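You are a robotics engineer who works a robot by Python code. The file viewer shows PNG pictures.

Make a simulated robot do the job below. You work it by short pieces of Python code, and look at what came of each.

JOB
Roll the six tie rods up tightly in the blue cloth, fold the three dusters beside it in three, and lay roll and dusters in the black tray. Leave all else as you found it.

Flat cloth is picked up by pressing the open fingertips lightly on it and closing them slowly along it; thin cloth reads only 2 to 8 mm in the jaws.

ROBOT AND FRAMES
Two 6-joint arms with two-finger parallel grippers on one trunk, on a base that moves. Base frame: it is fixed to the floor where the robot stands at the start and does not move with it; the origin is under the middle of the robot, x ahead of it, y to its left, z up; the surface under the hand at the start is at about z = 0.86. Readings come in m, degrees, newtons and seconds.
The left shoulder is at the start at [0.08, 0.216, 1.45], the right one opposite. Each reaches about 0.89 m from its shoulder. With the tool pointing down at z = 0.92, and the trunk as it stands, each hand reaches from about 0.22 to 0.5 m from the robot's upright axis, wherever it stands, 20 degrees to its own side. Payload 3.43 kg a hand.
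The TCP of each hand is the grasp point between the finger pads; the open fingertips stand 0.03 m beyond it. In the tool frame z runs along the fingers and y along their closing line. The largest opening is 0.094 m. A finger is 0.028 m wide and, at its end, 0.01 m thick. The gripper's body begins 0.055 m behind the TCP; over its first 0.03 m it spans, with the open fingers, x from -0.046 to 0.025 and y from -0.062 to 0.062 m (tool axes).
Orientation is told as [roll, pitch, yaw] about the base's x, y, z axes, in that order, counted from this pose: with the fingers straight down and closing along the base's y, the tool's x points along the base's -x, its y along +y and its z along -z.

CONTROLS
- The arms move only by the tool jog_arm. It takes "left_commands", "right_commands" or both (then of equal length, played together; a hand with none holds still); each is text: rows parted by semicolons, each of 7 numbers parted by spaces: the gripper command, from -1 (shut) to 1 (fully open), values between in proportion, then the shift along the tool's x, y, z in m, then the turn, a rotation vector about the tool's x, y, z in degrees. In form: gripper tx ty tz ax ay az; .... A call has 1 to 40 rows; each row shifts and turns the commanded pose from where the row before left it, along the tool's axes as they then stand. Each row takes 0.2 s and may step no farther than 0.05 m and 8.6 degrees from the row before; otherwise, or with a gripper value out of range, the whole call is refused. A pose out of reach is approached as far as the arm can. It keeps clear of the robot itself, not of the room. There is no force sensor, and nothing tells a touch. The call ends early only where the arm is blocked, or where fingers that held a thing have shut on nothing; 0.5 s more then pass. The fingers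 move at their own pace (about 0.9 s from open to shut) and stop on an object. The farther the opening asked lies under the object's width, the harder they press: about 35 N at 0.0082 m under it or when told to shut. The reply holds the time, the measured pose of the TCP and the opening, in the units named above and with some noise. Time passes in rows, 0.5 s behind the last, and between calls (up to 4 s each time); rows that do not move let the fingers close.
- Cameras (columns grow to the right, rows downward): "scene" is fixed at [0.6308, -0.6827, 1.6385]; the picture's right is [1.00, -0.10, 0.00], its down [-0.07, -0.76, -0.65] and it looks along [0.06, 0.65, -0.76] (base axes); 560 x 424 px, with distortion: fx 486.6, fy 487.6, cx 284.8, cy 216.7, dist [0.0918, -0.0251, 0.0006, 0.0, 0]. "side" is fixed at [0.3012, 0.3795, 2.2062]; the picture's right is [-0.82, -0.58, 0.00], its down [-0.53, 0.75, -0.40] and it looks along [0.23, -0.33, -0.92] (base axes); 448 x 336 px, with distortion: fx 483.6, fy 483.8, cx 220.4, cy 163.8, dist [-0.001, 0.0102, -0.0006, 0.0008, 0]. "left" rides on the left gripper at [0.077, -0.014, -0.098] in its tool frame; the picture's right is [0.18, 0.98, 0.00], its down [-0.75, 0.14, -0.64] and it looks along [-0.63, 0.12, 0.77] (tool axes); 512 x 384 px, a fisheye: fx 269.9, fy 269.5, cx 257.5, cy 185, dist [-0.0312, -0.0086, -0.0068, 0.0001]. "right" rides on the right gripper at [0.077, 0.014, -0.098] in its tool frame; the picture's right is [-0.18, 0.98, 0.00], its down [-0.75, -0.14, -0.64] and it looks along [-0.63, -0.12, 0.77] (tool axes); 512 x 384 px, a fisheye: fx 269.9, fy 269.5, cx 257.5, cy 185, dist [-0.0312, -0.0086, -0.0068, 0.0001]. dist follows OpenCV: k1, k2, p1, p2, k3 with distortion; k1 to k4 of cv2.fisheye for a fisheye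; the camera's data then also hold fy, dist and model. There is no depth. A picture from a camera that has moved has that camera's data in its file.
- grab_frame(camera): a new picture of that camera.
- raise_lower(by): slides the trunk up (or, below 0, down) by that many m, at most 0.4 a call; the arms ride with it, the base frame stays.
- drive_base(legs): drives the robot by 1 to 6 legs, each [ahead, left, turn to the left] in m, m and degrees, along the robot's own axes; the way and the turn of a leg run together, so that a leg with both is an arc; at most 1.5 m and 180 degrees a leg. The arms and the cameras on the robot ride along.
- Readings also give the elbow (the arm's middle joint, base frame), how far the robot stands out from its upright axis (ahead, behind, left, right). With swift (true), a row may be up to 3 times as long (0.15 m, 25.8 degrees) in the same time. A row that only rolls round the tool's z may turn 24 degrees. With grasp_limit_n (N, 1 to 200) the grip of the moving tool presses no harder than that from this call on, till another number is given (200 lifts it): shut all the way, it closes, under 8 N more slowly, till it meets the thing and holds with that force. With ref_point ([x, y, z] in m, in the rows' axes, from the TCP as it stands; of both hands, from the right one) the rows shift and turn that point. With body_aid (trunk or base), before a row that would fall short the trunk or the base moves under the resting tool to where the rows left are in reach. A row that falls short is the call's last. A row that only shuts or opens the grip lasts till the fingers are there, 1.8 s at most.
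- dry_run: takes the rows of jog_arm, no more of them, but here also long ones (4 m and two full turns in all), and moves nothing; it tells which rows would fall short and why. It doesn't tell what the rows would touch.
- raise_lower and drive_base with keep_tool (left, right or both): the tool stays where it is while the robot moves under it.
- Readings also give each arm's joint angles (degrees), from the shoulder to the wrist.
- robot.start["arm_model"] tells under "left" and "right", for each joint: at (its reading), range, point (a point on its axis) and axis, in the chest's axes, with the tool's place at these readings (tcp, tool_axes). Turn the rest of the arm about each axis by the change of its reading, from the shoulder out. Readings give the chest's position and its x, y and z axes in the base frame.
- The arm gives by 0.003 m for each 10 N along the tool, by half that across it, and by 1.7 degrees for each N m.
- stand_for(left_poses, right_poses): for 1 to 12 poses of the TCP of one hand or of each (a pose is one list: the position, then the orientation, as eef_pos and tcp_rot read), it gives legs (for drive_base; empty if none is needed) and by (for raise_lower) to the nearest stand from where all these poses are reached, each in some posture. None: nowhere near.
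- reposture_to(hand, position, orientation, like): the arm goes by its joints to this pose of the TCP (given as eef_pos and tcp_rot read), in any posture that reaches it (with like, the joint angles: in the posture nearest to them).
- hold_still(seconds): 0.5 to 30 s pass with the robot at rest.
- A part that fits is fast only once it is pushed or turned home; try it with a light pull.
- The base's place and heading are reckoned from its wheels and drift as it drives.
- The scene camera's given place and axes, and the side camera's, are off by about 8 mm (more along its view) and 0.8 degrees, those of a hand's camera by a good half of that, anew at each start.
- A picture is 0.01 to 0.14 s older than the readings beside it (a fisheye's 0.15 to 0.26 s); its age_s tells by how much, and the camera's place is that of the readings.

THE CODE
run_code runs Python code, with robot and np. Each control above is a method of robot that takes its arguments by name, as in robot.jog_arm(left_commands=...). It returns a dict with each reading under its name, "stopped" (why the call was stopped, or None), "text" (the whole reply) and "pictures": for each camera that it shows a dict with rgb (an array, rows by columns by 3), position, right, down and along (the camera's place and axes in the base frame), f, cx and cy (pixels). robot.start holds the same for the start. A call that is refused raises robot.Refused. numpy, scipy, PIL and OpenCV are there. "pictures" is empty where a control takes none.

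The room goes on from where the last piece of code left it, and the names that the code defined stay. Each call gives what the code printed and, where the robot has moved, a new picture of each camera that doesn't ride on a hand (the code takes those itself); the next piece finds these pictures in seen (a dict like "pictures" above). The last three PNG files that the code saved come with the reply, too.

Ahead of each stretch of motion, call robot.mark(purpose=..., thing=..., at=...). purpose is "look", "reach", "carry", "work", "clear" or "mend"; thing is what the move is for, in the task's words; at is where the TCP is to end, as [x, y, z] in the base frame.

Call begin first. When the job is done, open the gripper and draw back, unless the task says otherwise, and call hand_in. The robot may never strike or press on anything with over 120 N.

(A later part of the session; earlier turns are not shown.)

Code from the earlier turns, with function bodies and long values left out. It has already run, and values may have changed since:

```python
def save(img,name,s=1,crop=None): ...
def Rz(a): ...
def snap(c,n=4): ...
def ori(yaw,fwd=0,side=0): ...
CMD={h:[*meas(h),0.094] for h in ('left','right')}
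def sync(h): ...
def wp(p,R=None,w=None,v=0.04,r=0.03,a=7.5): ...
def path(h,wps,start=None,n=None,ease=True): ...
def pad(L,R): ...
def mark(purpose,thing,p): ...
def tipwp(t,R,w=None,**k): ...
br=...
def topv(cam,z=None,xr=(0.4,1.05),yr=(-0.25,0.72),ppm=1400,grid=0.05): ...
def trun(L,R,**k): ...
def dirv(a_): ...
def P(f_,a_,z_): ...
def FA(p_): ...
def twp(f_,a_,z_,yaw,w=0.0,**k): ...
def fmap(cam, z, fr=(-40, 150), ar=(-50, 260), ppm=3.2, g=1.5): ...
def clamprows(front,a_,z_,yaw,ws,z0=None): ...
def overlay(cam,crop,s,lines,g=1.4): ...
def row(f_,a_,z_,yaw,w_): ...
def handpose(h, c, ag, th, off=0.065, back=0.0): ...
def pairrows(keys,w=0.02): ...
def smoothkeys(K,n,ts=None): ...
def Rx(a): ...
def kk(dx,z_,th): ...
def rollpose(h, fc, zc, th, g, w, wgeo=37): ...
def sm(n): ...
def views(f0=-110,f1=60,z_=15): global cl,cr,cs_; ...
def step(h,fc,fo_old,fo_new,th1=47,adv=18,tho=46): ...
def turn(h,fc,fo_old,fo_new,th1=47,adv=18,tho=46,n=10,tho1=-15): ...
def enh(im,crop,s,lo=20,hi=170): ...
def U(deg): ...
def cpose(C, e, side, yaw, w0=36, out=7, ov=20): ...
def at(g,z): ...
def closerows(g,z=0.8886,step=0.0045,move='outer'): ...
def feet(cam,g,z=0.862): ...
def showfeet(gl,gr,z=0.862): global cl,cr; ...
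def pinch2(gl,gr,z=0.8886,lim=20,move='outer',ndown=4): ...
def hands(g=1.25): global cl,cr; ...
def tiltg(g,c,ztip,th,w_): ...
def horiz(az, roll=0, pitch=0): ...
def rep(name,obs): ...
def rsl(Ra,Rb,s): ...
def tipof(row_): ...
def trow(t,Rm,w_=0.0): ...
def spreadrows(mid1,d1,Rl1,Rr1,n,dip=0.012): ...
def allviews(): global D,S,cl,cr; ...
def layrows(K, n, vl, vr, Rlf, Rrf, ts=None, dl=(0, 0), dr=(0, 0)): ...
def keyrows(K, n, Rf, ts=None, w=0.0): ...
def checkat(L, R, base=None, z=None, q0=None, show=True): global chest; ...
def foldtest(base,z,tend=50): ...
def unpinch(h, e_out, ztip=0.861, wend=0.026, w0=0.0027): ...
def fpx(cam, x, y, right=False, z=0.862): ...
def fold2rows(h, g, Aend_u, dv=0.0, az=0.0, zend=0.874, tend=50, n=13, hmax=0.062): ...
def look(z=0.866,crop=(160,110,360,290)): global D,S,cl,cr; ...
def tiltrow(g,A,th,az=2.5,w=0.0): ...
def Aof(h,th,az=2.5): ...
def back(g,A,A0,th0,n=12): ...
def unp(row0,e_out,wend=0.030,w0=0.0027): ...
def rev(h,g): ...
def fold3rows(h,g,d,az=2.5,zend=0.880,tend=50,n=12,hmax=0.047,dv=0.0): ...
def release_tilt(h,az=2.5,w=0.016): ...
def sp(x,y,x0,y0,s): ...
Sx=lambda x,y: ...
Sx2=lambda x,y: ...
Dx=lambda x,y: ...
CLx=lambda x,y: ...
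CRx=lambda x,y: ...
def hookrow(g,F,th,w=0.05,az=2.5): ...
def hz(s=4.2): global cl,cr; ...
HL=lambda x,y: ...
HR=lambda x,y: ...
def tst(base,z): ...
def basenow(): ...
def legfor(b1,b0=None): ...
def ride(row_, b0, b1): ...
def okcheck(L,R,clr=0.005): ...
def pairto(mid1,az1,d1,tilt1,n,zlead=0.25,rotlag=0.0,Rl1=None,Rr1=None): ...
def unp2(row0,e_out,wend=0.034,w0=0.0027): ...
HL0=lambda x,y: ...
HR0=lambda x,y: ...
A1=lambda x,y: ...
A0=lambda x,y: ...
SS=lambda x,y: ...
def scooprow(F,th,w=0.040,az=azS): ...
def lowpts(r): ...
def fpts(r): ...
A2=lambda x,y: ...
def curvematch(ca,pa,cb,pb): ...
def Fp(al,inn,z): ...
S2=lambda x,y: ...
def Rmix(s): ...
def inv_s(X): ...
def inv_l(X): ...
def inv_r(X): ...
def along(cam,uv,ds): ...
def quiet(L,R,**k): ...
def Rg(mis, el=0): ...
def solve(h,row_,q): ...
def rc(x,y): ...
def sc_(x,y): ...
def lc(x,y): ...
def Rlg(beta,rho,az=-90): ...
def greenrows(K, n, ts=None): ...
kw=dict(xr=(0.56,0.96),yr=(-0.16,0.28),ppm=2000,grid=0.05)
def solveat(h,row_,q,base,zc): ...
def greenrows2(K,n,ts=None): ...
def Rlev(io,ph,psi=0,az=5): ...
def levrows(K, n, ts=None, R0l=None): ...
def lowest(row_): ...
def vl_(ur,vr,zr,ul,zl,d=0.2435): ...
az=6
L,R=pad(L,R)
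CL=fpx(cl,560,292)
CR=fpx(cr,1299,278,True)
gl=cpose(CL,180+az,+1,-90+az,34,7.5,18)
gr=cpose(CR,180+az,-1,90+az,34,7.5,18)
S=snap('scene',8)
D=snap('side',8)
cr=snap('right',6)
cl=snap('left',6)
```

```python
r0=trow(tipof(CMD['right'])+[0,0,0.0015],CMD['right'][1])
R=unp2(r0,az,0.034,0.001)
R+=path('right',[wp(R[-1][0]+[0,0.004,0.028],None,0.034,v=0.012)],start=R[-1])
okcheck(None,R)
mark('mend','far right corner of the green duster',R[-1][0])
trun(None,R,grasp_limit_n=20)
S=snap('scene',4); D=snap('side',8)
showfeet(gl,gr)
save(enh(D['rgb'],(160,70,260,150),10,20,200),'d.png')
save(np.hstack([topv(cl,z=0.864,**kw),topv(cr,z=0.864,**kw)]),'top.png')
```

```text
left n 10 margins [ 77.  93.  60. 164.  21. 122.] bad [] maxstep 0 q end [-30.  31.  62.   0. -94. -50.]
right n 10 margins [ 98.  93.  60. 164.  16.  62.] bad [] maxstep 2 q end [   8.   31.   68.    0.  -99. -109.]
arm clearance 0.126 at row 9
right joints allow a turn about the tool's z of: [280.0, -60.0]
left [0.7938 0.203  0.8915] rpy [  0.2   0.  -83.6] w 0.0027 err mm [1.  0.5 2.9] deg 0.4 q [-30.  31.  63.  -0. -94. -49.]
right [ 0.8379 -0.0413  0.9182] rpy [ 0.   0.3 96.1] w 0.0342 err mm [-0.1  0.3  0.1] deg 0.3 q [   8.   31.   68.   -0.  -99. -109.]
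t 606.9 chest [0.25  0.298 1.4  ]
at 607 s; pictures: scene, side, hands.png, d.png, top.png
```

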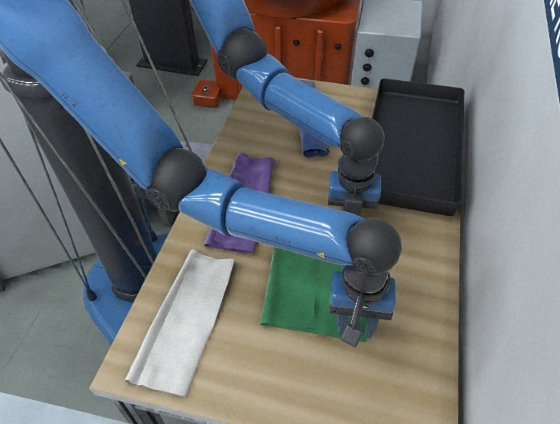

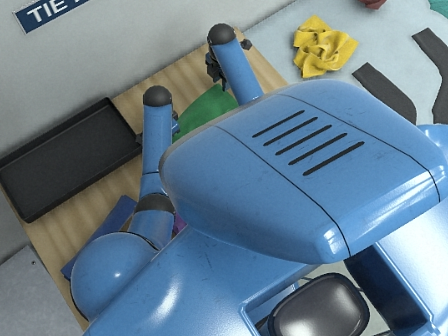

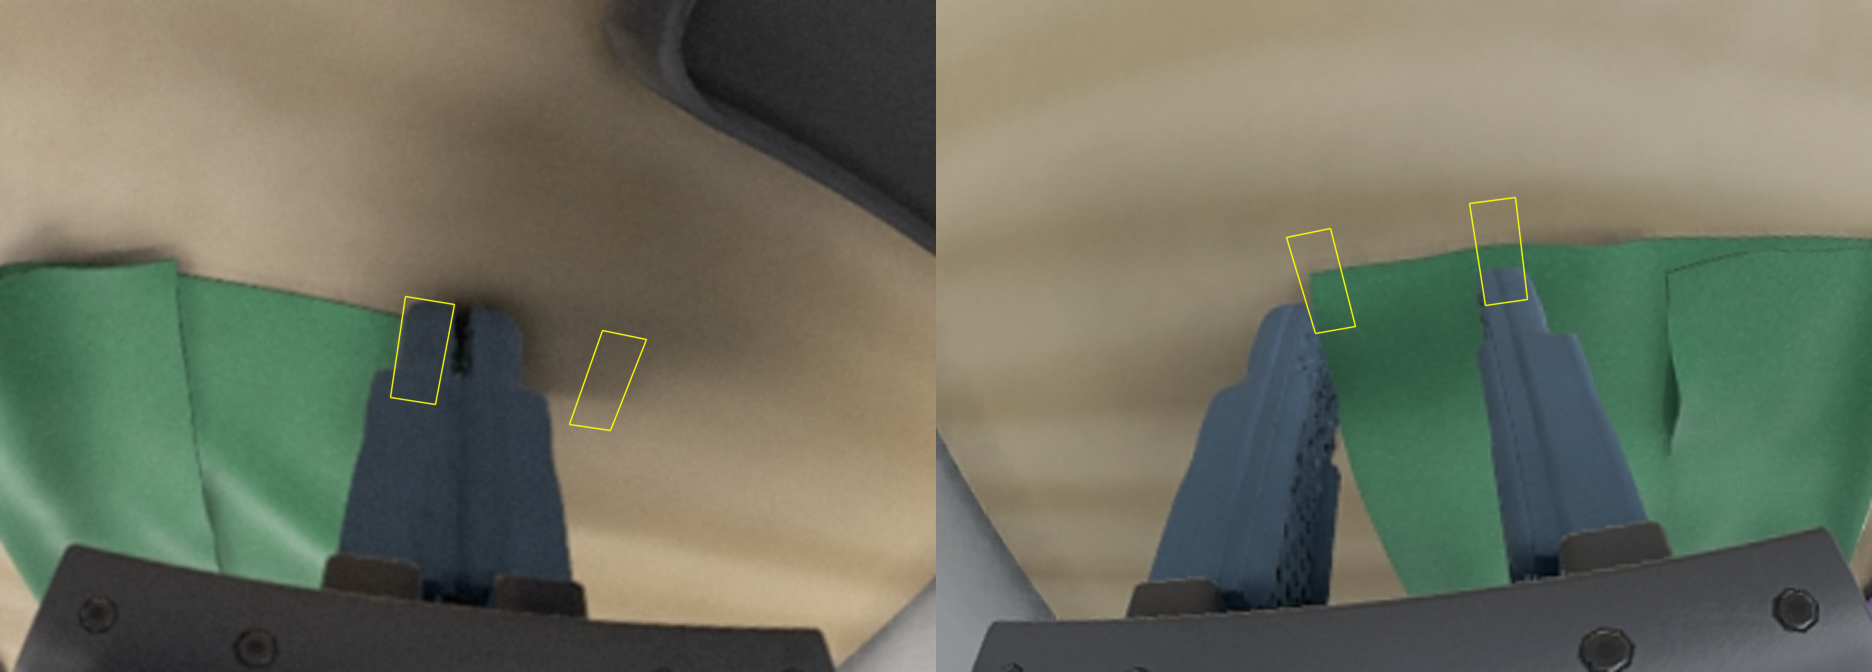

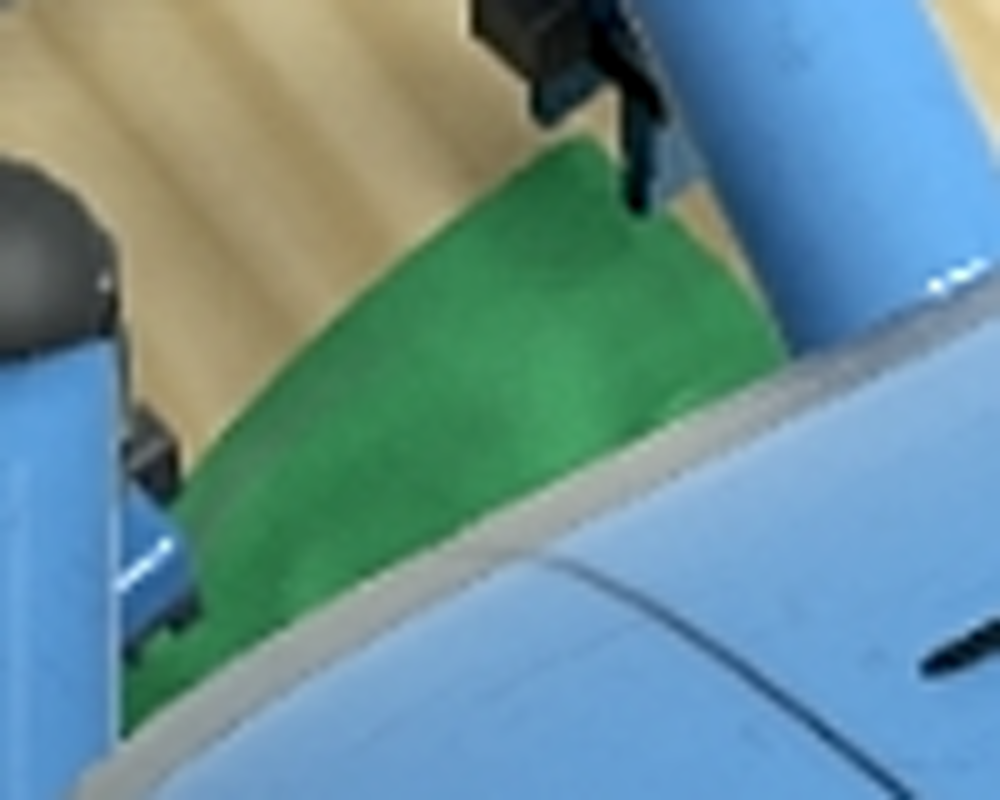

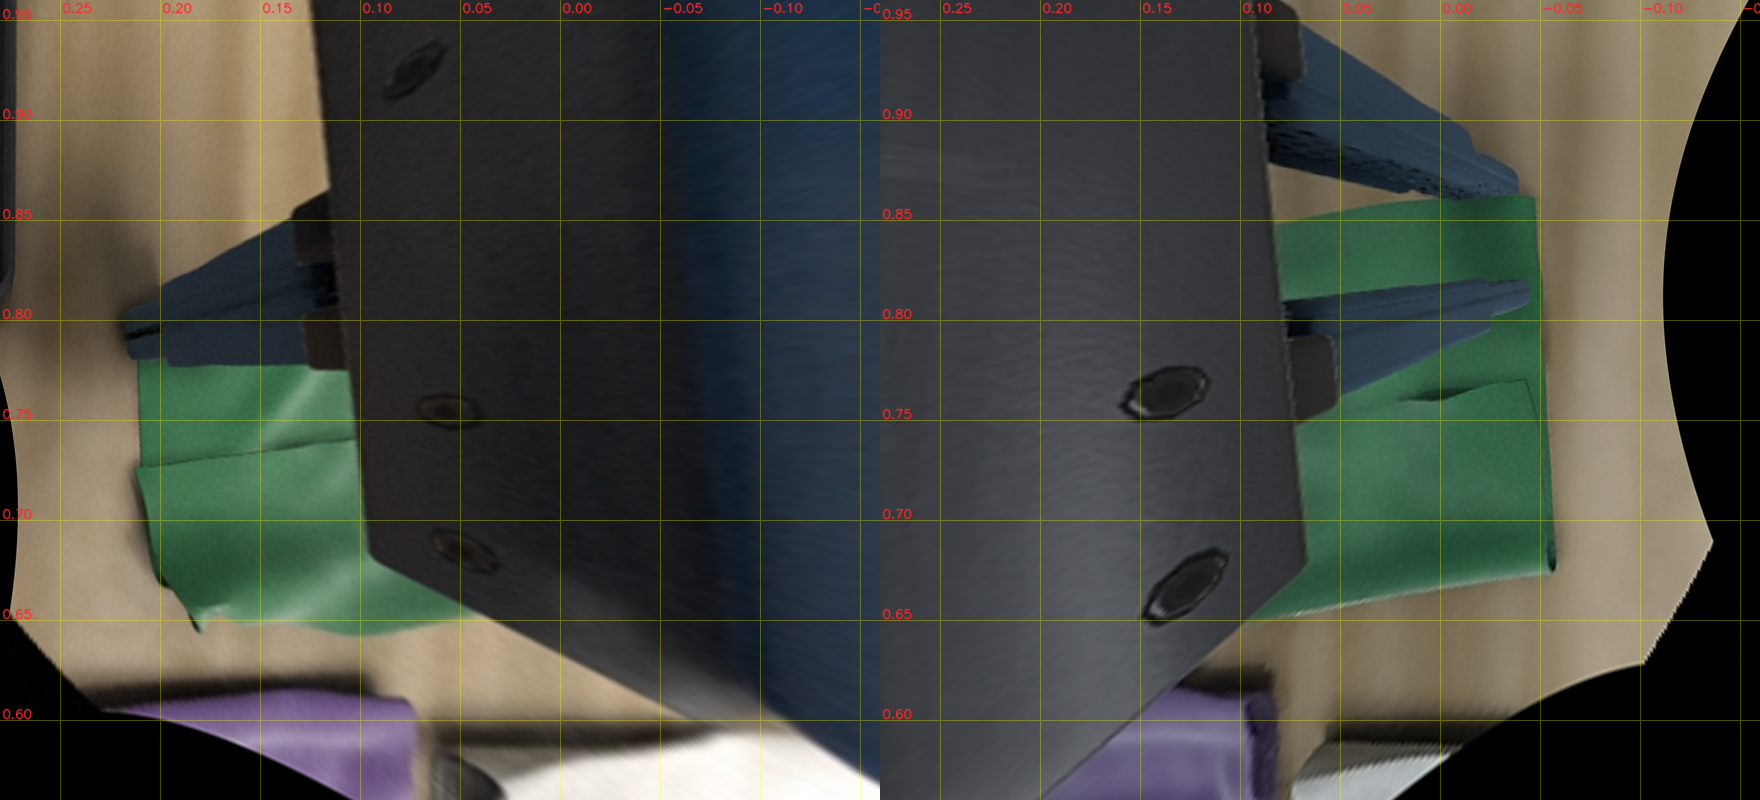

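```python
CR=fpx(cr,1310,273,True); print(CR)
gr=cpose(CR,180+4,-1,90+4,34,7.5,24)
mark('reach','far right corner of the green duster',at(gr,0.8886))
try: pinch2(None,gr,0.8886,20,'outer',3)
except RuntimeError:
    for h in CMD: sync(h)
D=snap('side',8); cr=snap('right',4); cl=snap('left',4)
save(enh(D['rgb'],(160,70,260,150),10,20,200),'d.png')
save(np.hstack([enh(cl['rgb'],(190,100,320,230),7,5,140),enh(cr['rgb'],(190,100,320,230),7,5,140)]),'b.png')
```

```text
[ 0.862  -0.0465  0.862 ]
right joints allow a turn about the tool's z of: [270.0, -60.0]
left [0.7935 0.2031 0.8915] rpy [  0.3   0.  -83.6] w 0.0027 err mm [0.6 0.6 2.9] deg 0.5 q [-30.  31.  63.  -0. -94. -49.]
right [ 0.8236 -0.0388  0.8915] rpy [-0.5  0.1 94.1] w 0.0 err mm [2.2 0.5 2.9] deg 0.5 q [   8.   28.   68.    0.  -96. -107.]
t 610.3 chest [0.249 0.298 1.4  ]
at 610 s; pictures: scene, side, d.png, b.png
```

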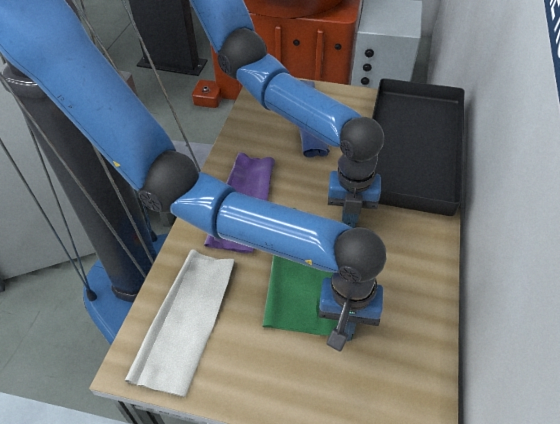

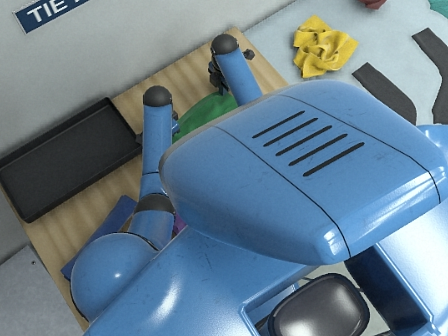

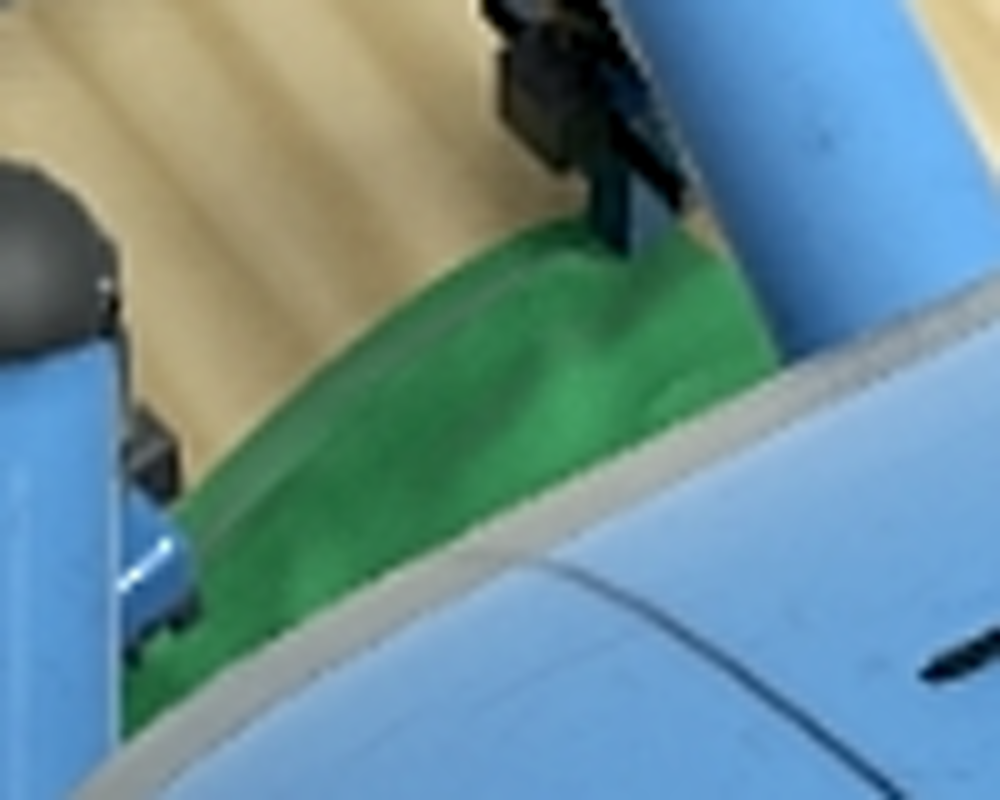

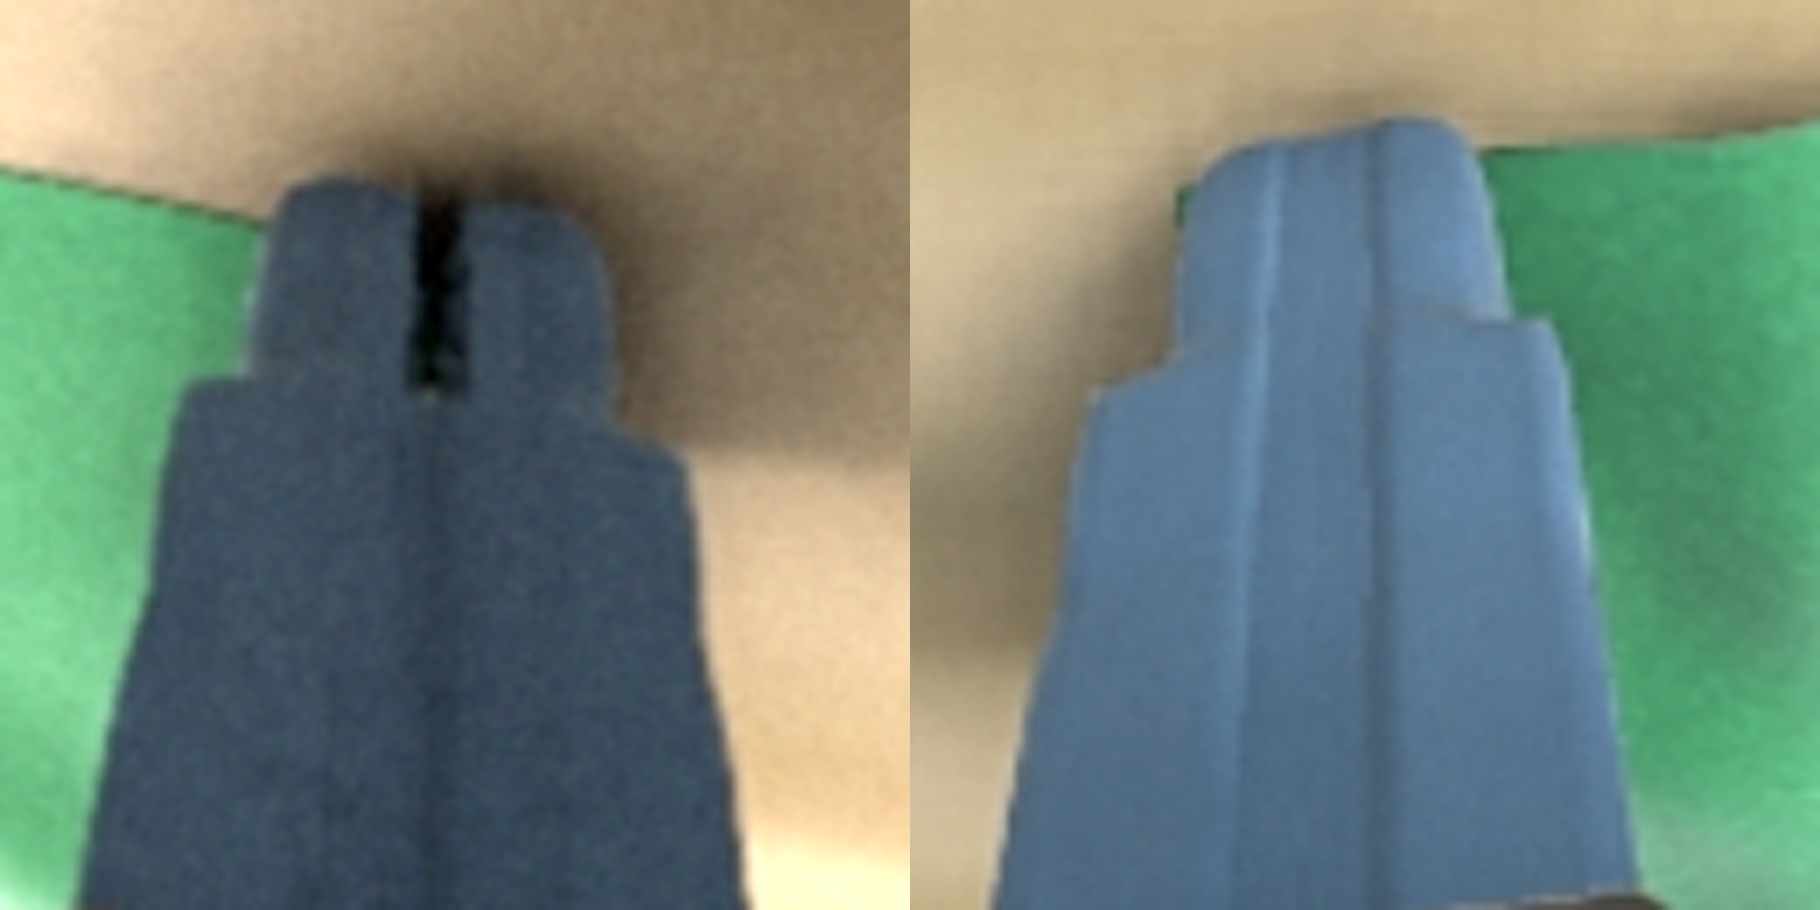

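```python
r0=trow(tipof(CMD['right'])+[0,0,0.001],CMD['right'][1])
R=unp2(r0,4,0.034,0.001)
c0=tipof(R[-1]); e=U(184)
def Rt_(t): return Rz(4)@ori(90,t)
# widen with the outer finger standing, then lean onto the inner finger
R+=[trow(c0+e*0.001,Rt_(0.3),0.041),trow(c0+e*0.0035,Rt_(0.6),0.041),trow(c0+e*0.0035+[0,0,-0.0015],Rt_(1.3),0.041)]
c1=c0+e*0.0035; c1[2]=0.8572
ws=np.linspace(0.041,0,10)[1:]; wl=np.r_[0.041,ws[:-1]]
for w_,l_,t_ in zip(ws,wl,[1.3,1.2,1.0,0.8,0.6,0.5,0.4,0.3,0.2]): R.append(trow(c1+e*(0.041-l_)/2,Rt_(t_),w_))
R.append(trow(c1+e*(0.041-0.003)/2,Rt_(0),0.0))
okcheck(None,R)
mark('mend','far right corner of the green duster',R[-1][0])
trun(None,R,grasp_limit_n=20)
D=snap('side',8); cr=snap('right',4); cl=snap('left',4)
save(enh(D['rgb'],(160,70,260,150),10,20,200),'d.png')
save(enh(cr['rgb'],(170,90,500,250),5,5,160),'b.png')
```

```text
left n 19 margins [ 77.  93.  60. 164.  21. 122.] bad [] maxstep 0 q end [-30.  31.  62.   0. -94. -50.]
right n 19 margins [ 99.  93.  61. 164.  19.  65.] bad [] maxstep 1 q end [   8.   27.   69.    0.  -96. -107.]
arm clearance 0.122 at row 5
right joints allow a turn about the tool's z of: [280.0, -60.0]
left [0.793  0.2031 0.8915] rpy [  0.2   0.  -83.7] w 0.0027 err mm [0.2 0.7 2.9] deg 0.3 q [-30.  31.  63.  -0. -94. -49.]
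right [ 0.8181 -0.0396  0.8913] rpy [-0.6  0.  94.1] w 0.0027 err mm [2.7 0.1 4.1] deg 0.6 q [   8.   27.   70.    0.  -96. -107.]
t 615.9 chest [0.249 0.298 1.4  ]
at 616 s; pictures: scene, side, d.png, b.png
```

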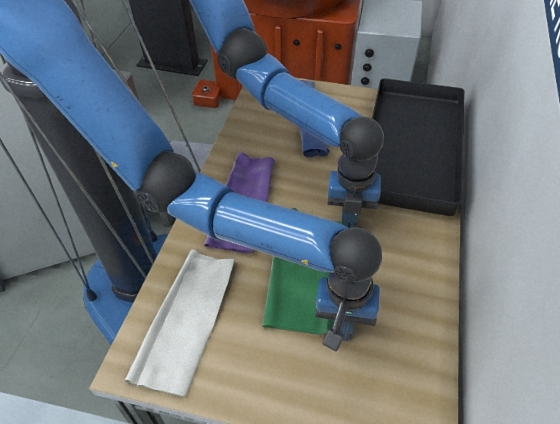

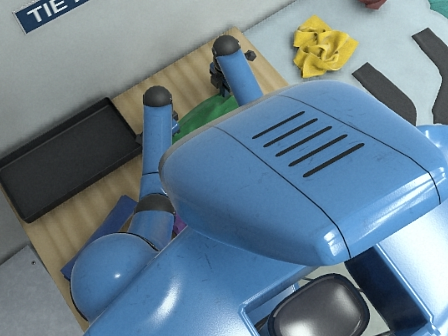

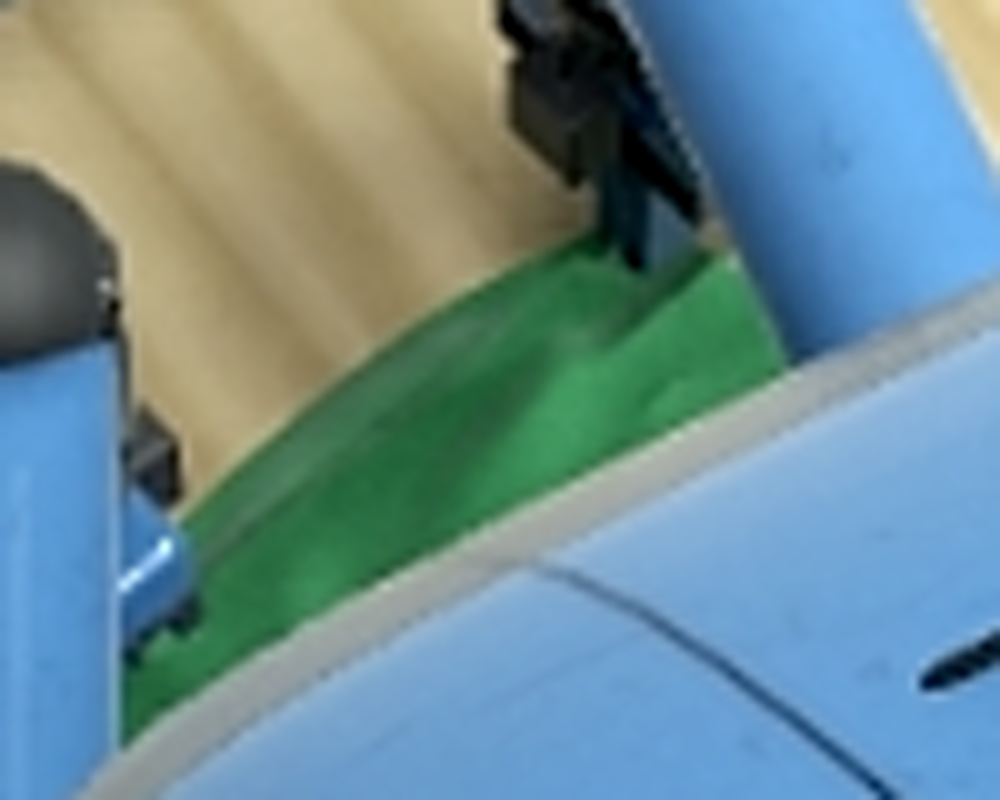

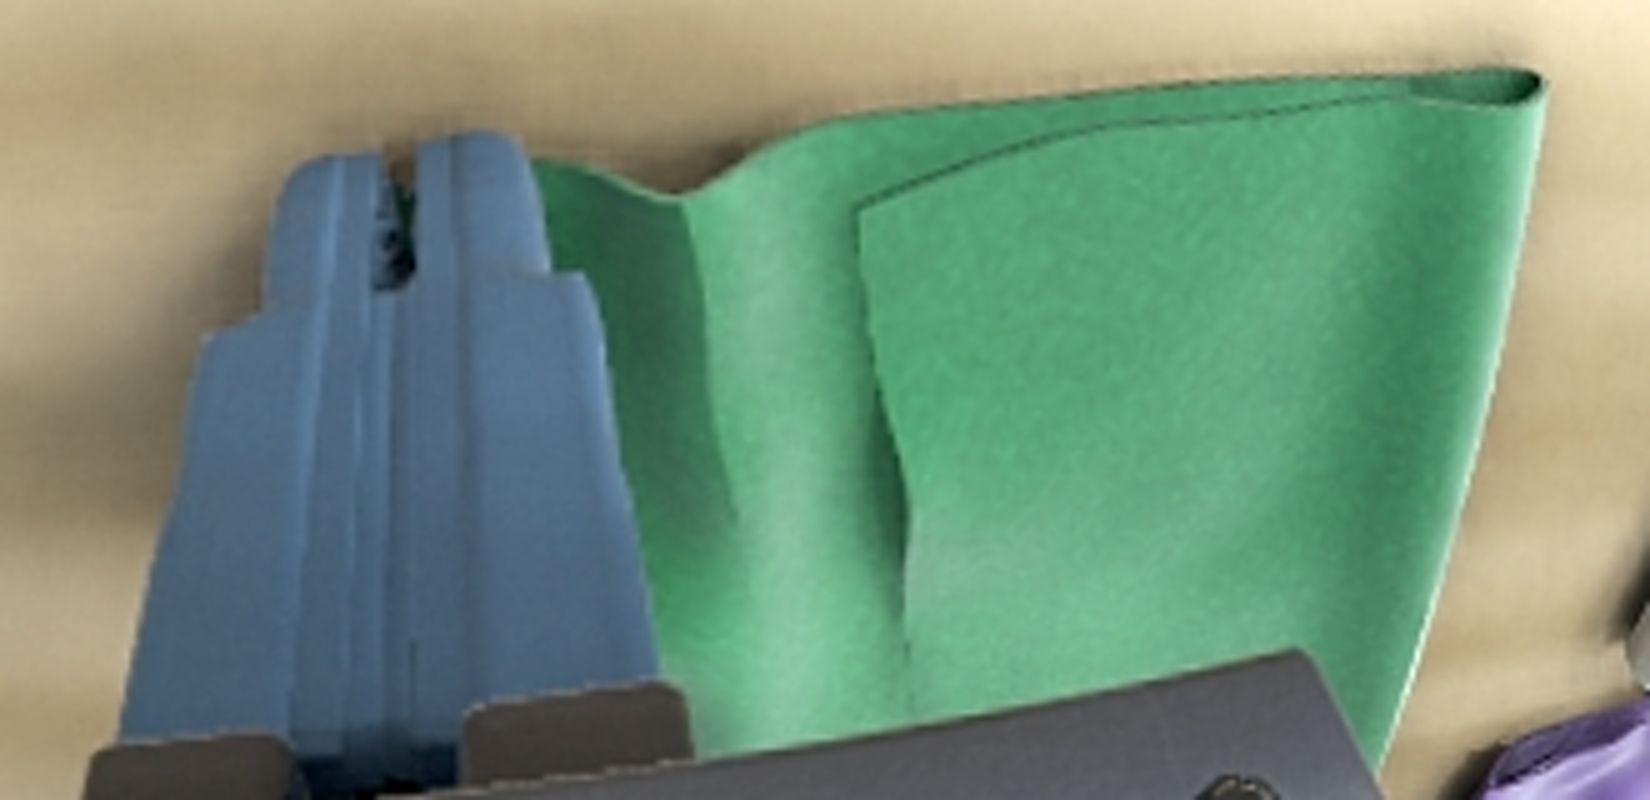

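```python
gl2=dict(gl); gr2=dict(gr); gr2['R']=ori(90+5)
L=fold3rows('left',gl2,0.094,az,tend=47); R=fold3rows('right',gr2,0.088,az,tend=47,dv=-0.002)
okcheck(L,R); print(tipof(L[-1]),tipof(R[-1]),lowest(L[-1]),lowest(R[-1]))
mark('work','second fold of the green duster',L[-1][0])
trun(L,R,grasp_limit_n=20)
look(0.868,(230,170,410,370))
```

```text
left n 12 margins [ 50.  69.  50. 120.  17. 123.] bad [] maxstep 6 q end [-57.   3.  93. -44. -78. -21.]
right n 12 margins [ 81.  55.  37. 134.  16.  40.] bad [] maxstep 7 q end [  26.  -11.  108.   30.  -60. -132.]
arm clearance 0.091 at row 11
[0.6994 0.1926 0.88  ] [ 0.7281 -0.0509  0.88  ] [0.5981 0.1568 0.8926] [ 0.6264 -0.0856  0.8923]
left joints allow a turn about the tool's z of: [150.0, -190.0]
right joints allow a turn about the tool's z of: [300.0, -40.0]
left [0.6767 0.1907 0.9009] rpy [ 46.9   0.  -84. ] w 0.0027 err mm [-0.8  0.4  0.4] deg 0.1 q [-57.   3.  94. -44. -78. -21.]
right [ 0.7063 -0.0535  0.8993] rpy [-47.   -0.5  95.3] w 0.0027 err mm [ 0.  -0.4 -1.2] deg 0.2 q [  26.  -11.  108.   30.  -60. -132.]
t 618.8 chest [0.25  0.298 1.4  ]
at 619 s; pictures: scene, side, top.png, hands.png, sc.png
```

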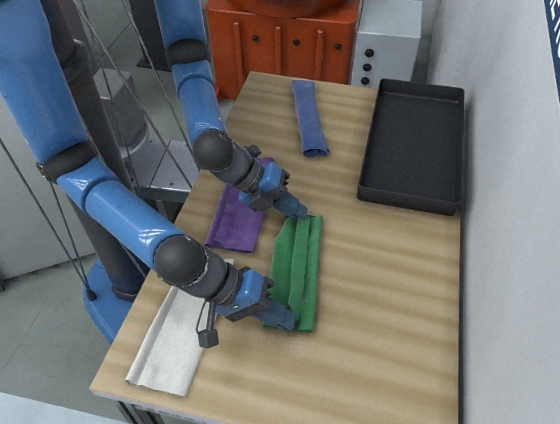

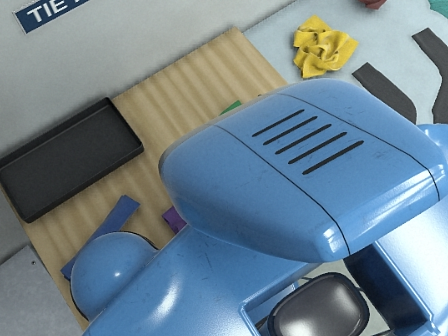

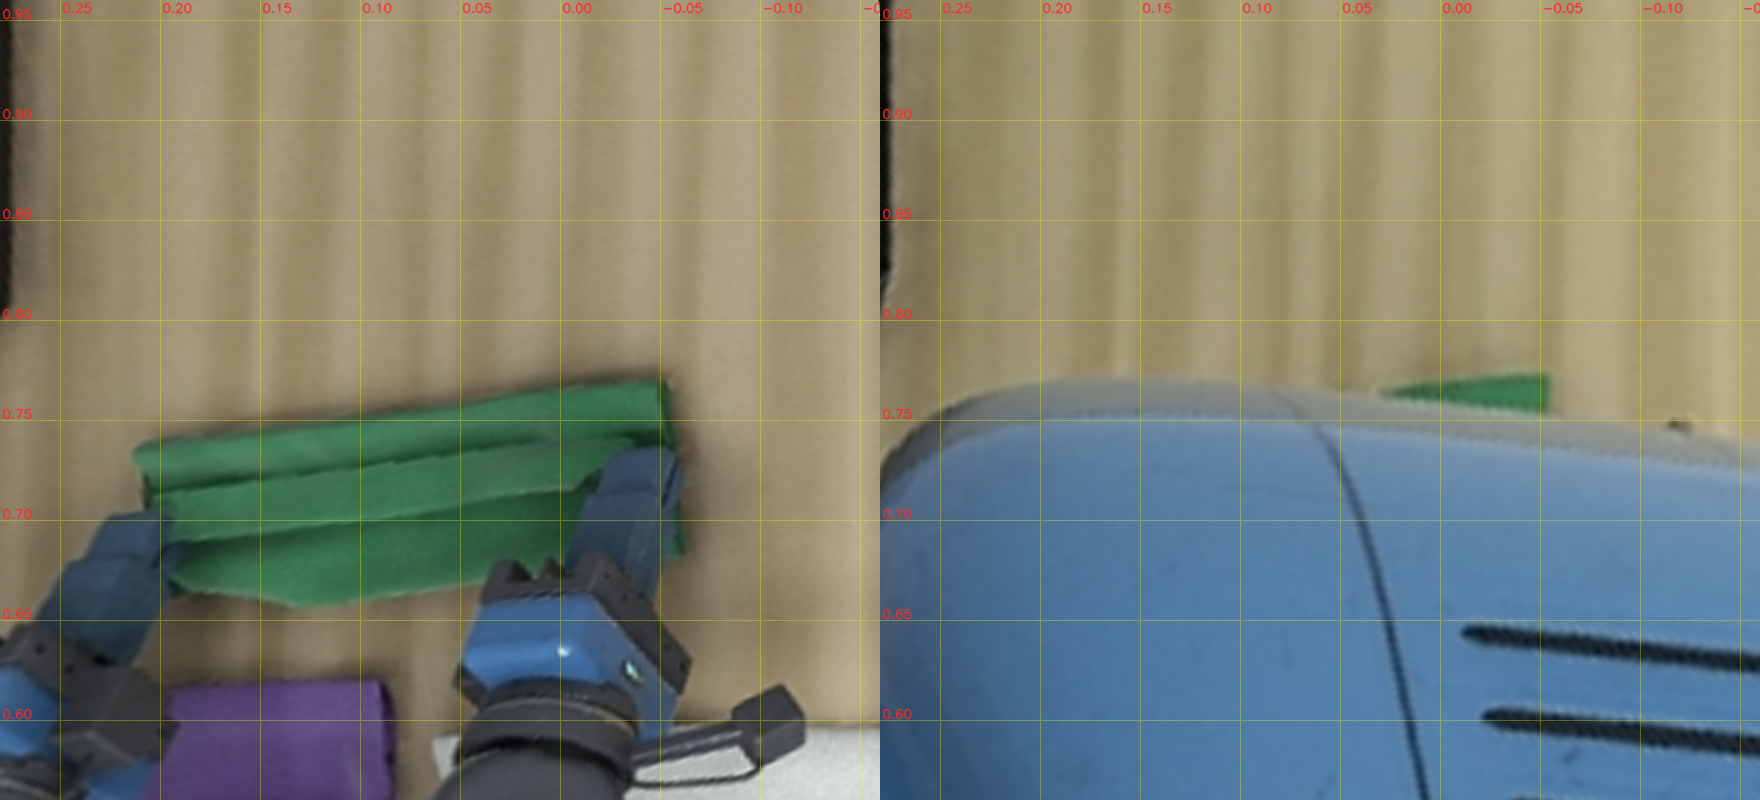

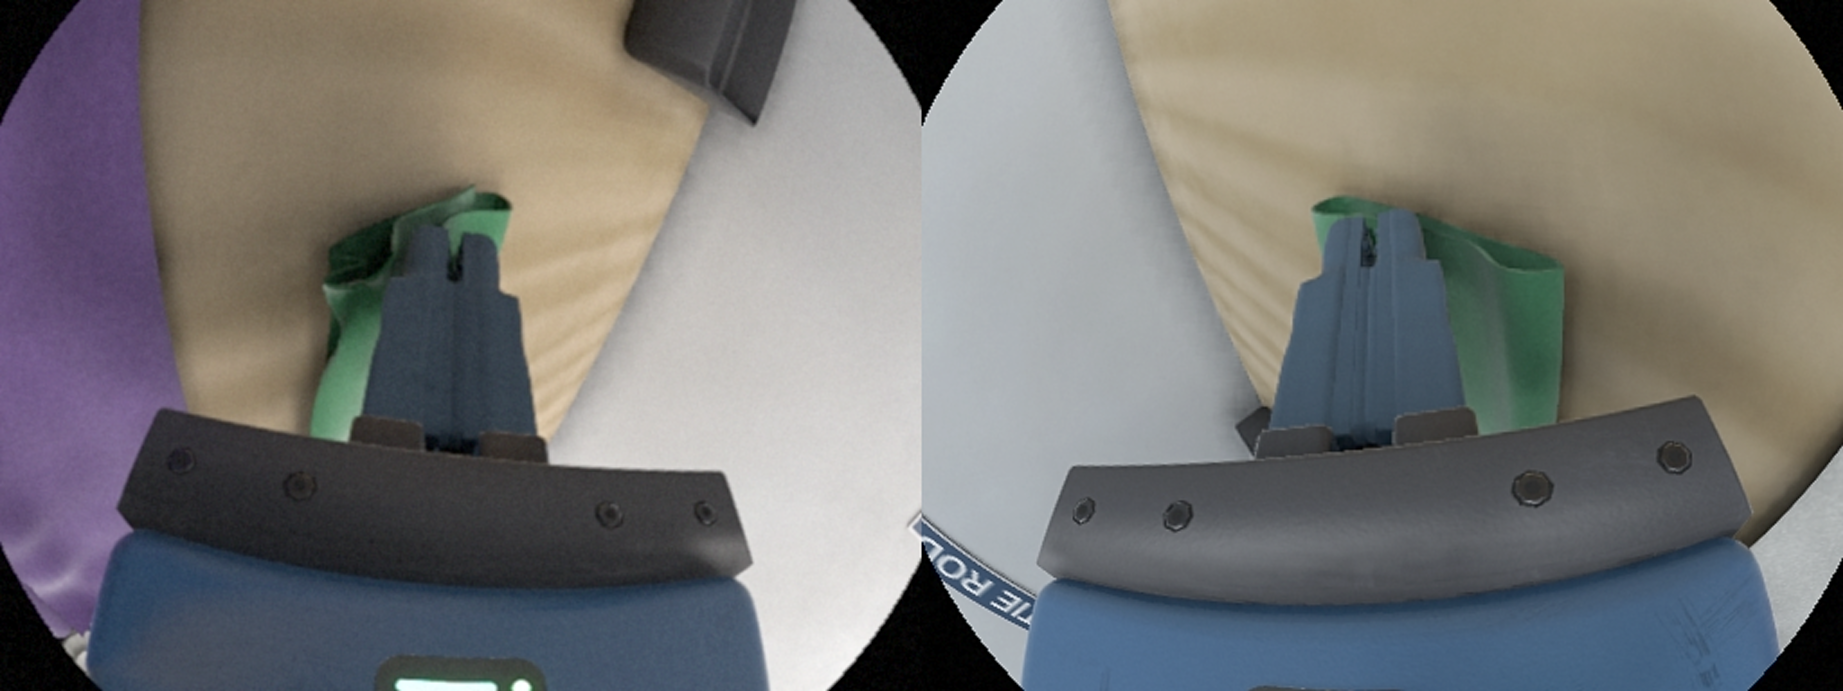

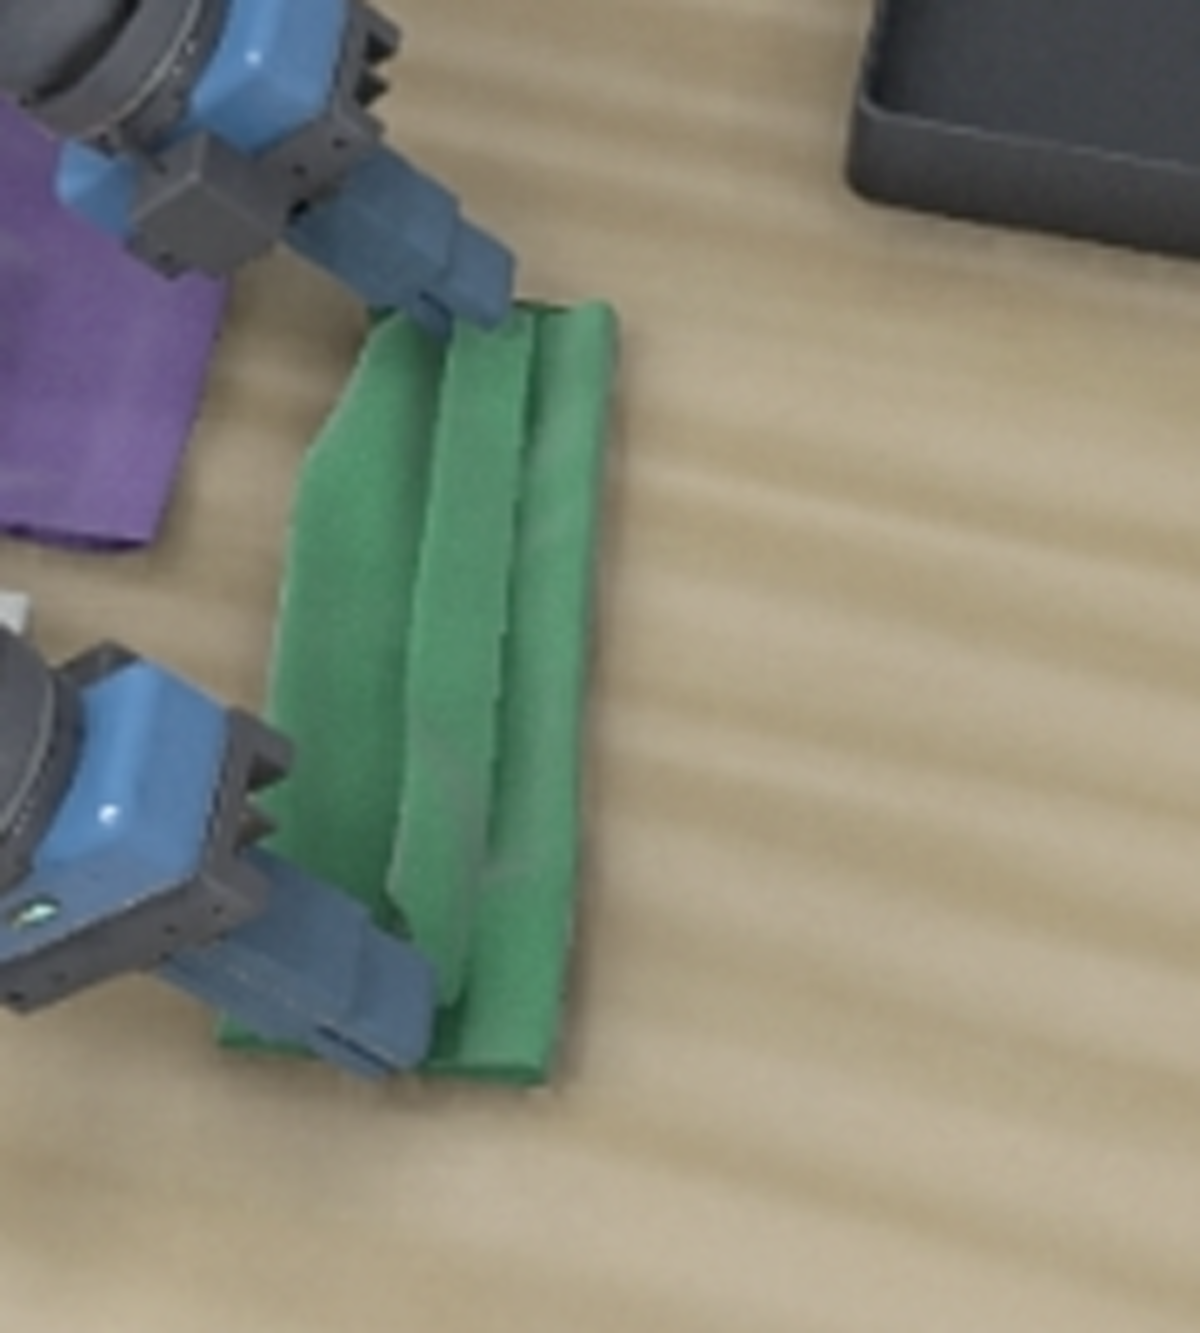

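```python
L=[];R=[]
for h,rows in (('left',L),('right',R)):
    t=tipof(CMD[h]); Rm=CMD[h][1]; old=CMD[h]
    r1=trow(t-0.005*U(az)-[0,0,0.001],Rm,0.0); CMD[h]=r1
    rows+=[r1]+release_tilt(h,az)[:6]; CMD[h]=old
    g=gl2 if h=='left' else gr2
    t1=tipof(rows[-1])
    rows+=path(h,[tipwp(t1+[0,0,0.025]+0.01*U(az),rsl(Rm,g['R'],0.35),0.03,v=0.02,a=8.2),tipwp(np.r_[(t+0.002*U(az))[:2],0.918],g['R'],0.05,v=0.02,a=8.2)],start=rows[-1])
L,R=pad(L,R); okcheck(L,R); print(min(lowest(r_)[2] for r_ in L+R))
mark('clear','green duster',L[-1][0])
trun(L,R,grasp_limit_n=20)
look(0.868,(230,170,410,370))
save(np.hstack([topv(cl,z=0.870,**kw),topv(cr,z=0.870,**kw)]),'top.png')
```

```text
left n 14 margins [ 44.  67.  43. 119.   4. 129.] bad [] maxstep 8 q end [ -37.   21.   90.    0. -111.  -43.]
right n 14 margins [ 75.  50.  28. 131.   2.  36.] bad [] maxstep 10 q end [  12.   15.   98.    0. -113. -112.]
arm clearance 0.075 at row 6
0.8913137401537632
left hand out of reach, approached as far as the arm can: row 1 (row 1: the arm would meet the robot's body; short by 0.003 m and 0.0 degrees)
left joints allow a turn about the tool's z of: [0.0, -190.0]
right joints allow a turn about the tool's z of: [300.0, -40.0]
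left [0.6752 0.191  0.9004] rpy [ 46.9   0.1 -84. ] w 0.0027 err mm [-26.2  -1.8 -47.6] deg 46.9 q [-57.   3.  94. -44. -79. -21.]
right [ 0.7022 -0.0537  0.8992] rpy [-47.   -0.4  95.3] w 0.0027 err mm [-27.9  -3.  -48.8] deg 47.0 q [  26.  -12.  109.   30.  -60. -133.]
t 619.5 chest [0.25  0.298 1.4  ]
at 620 s; pictures: scene, side, hands.png, sc.png, top.png
```

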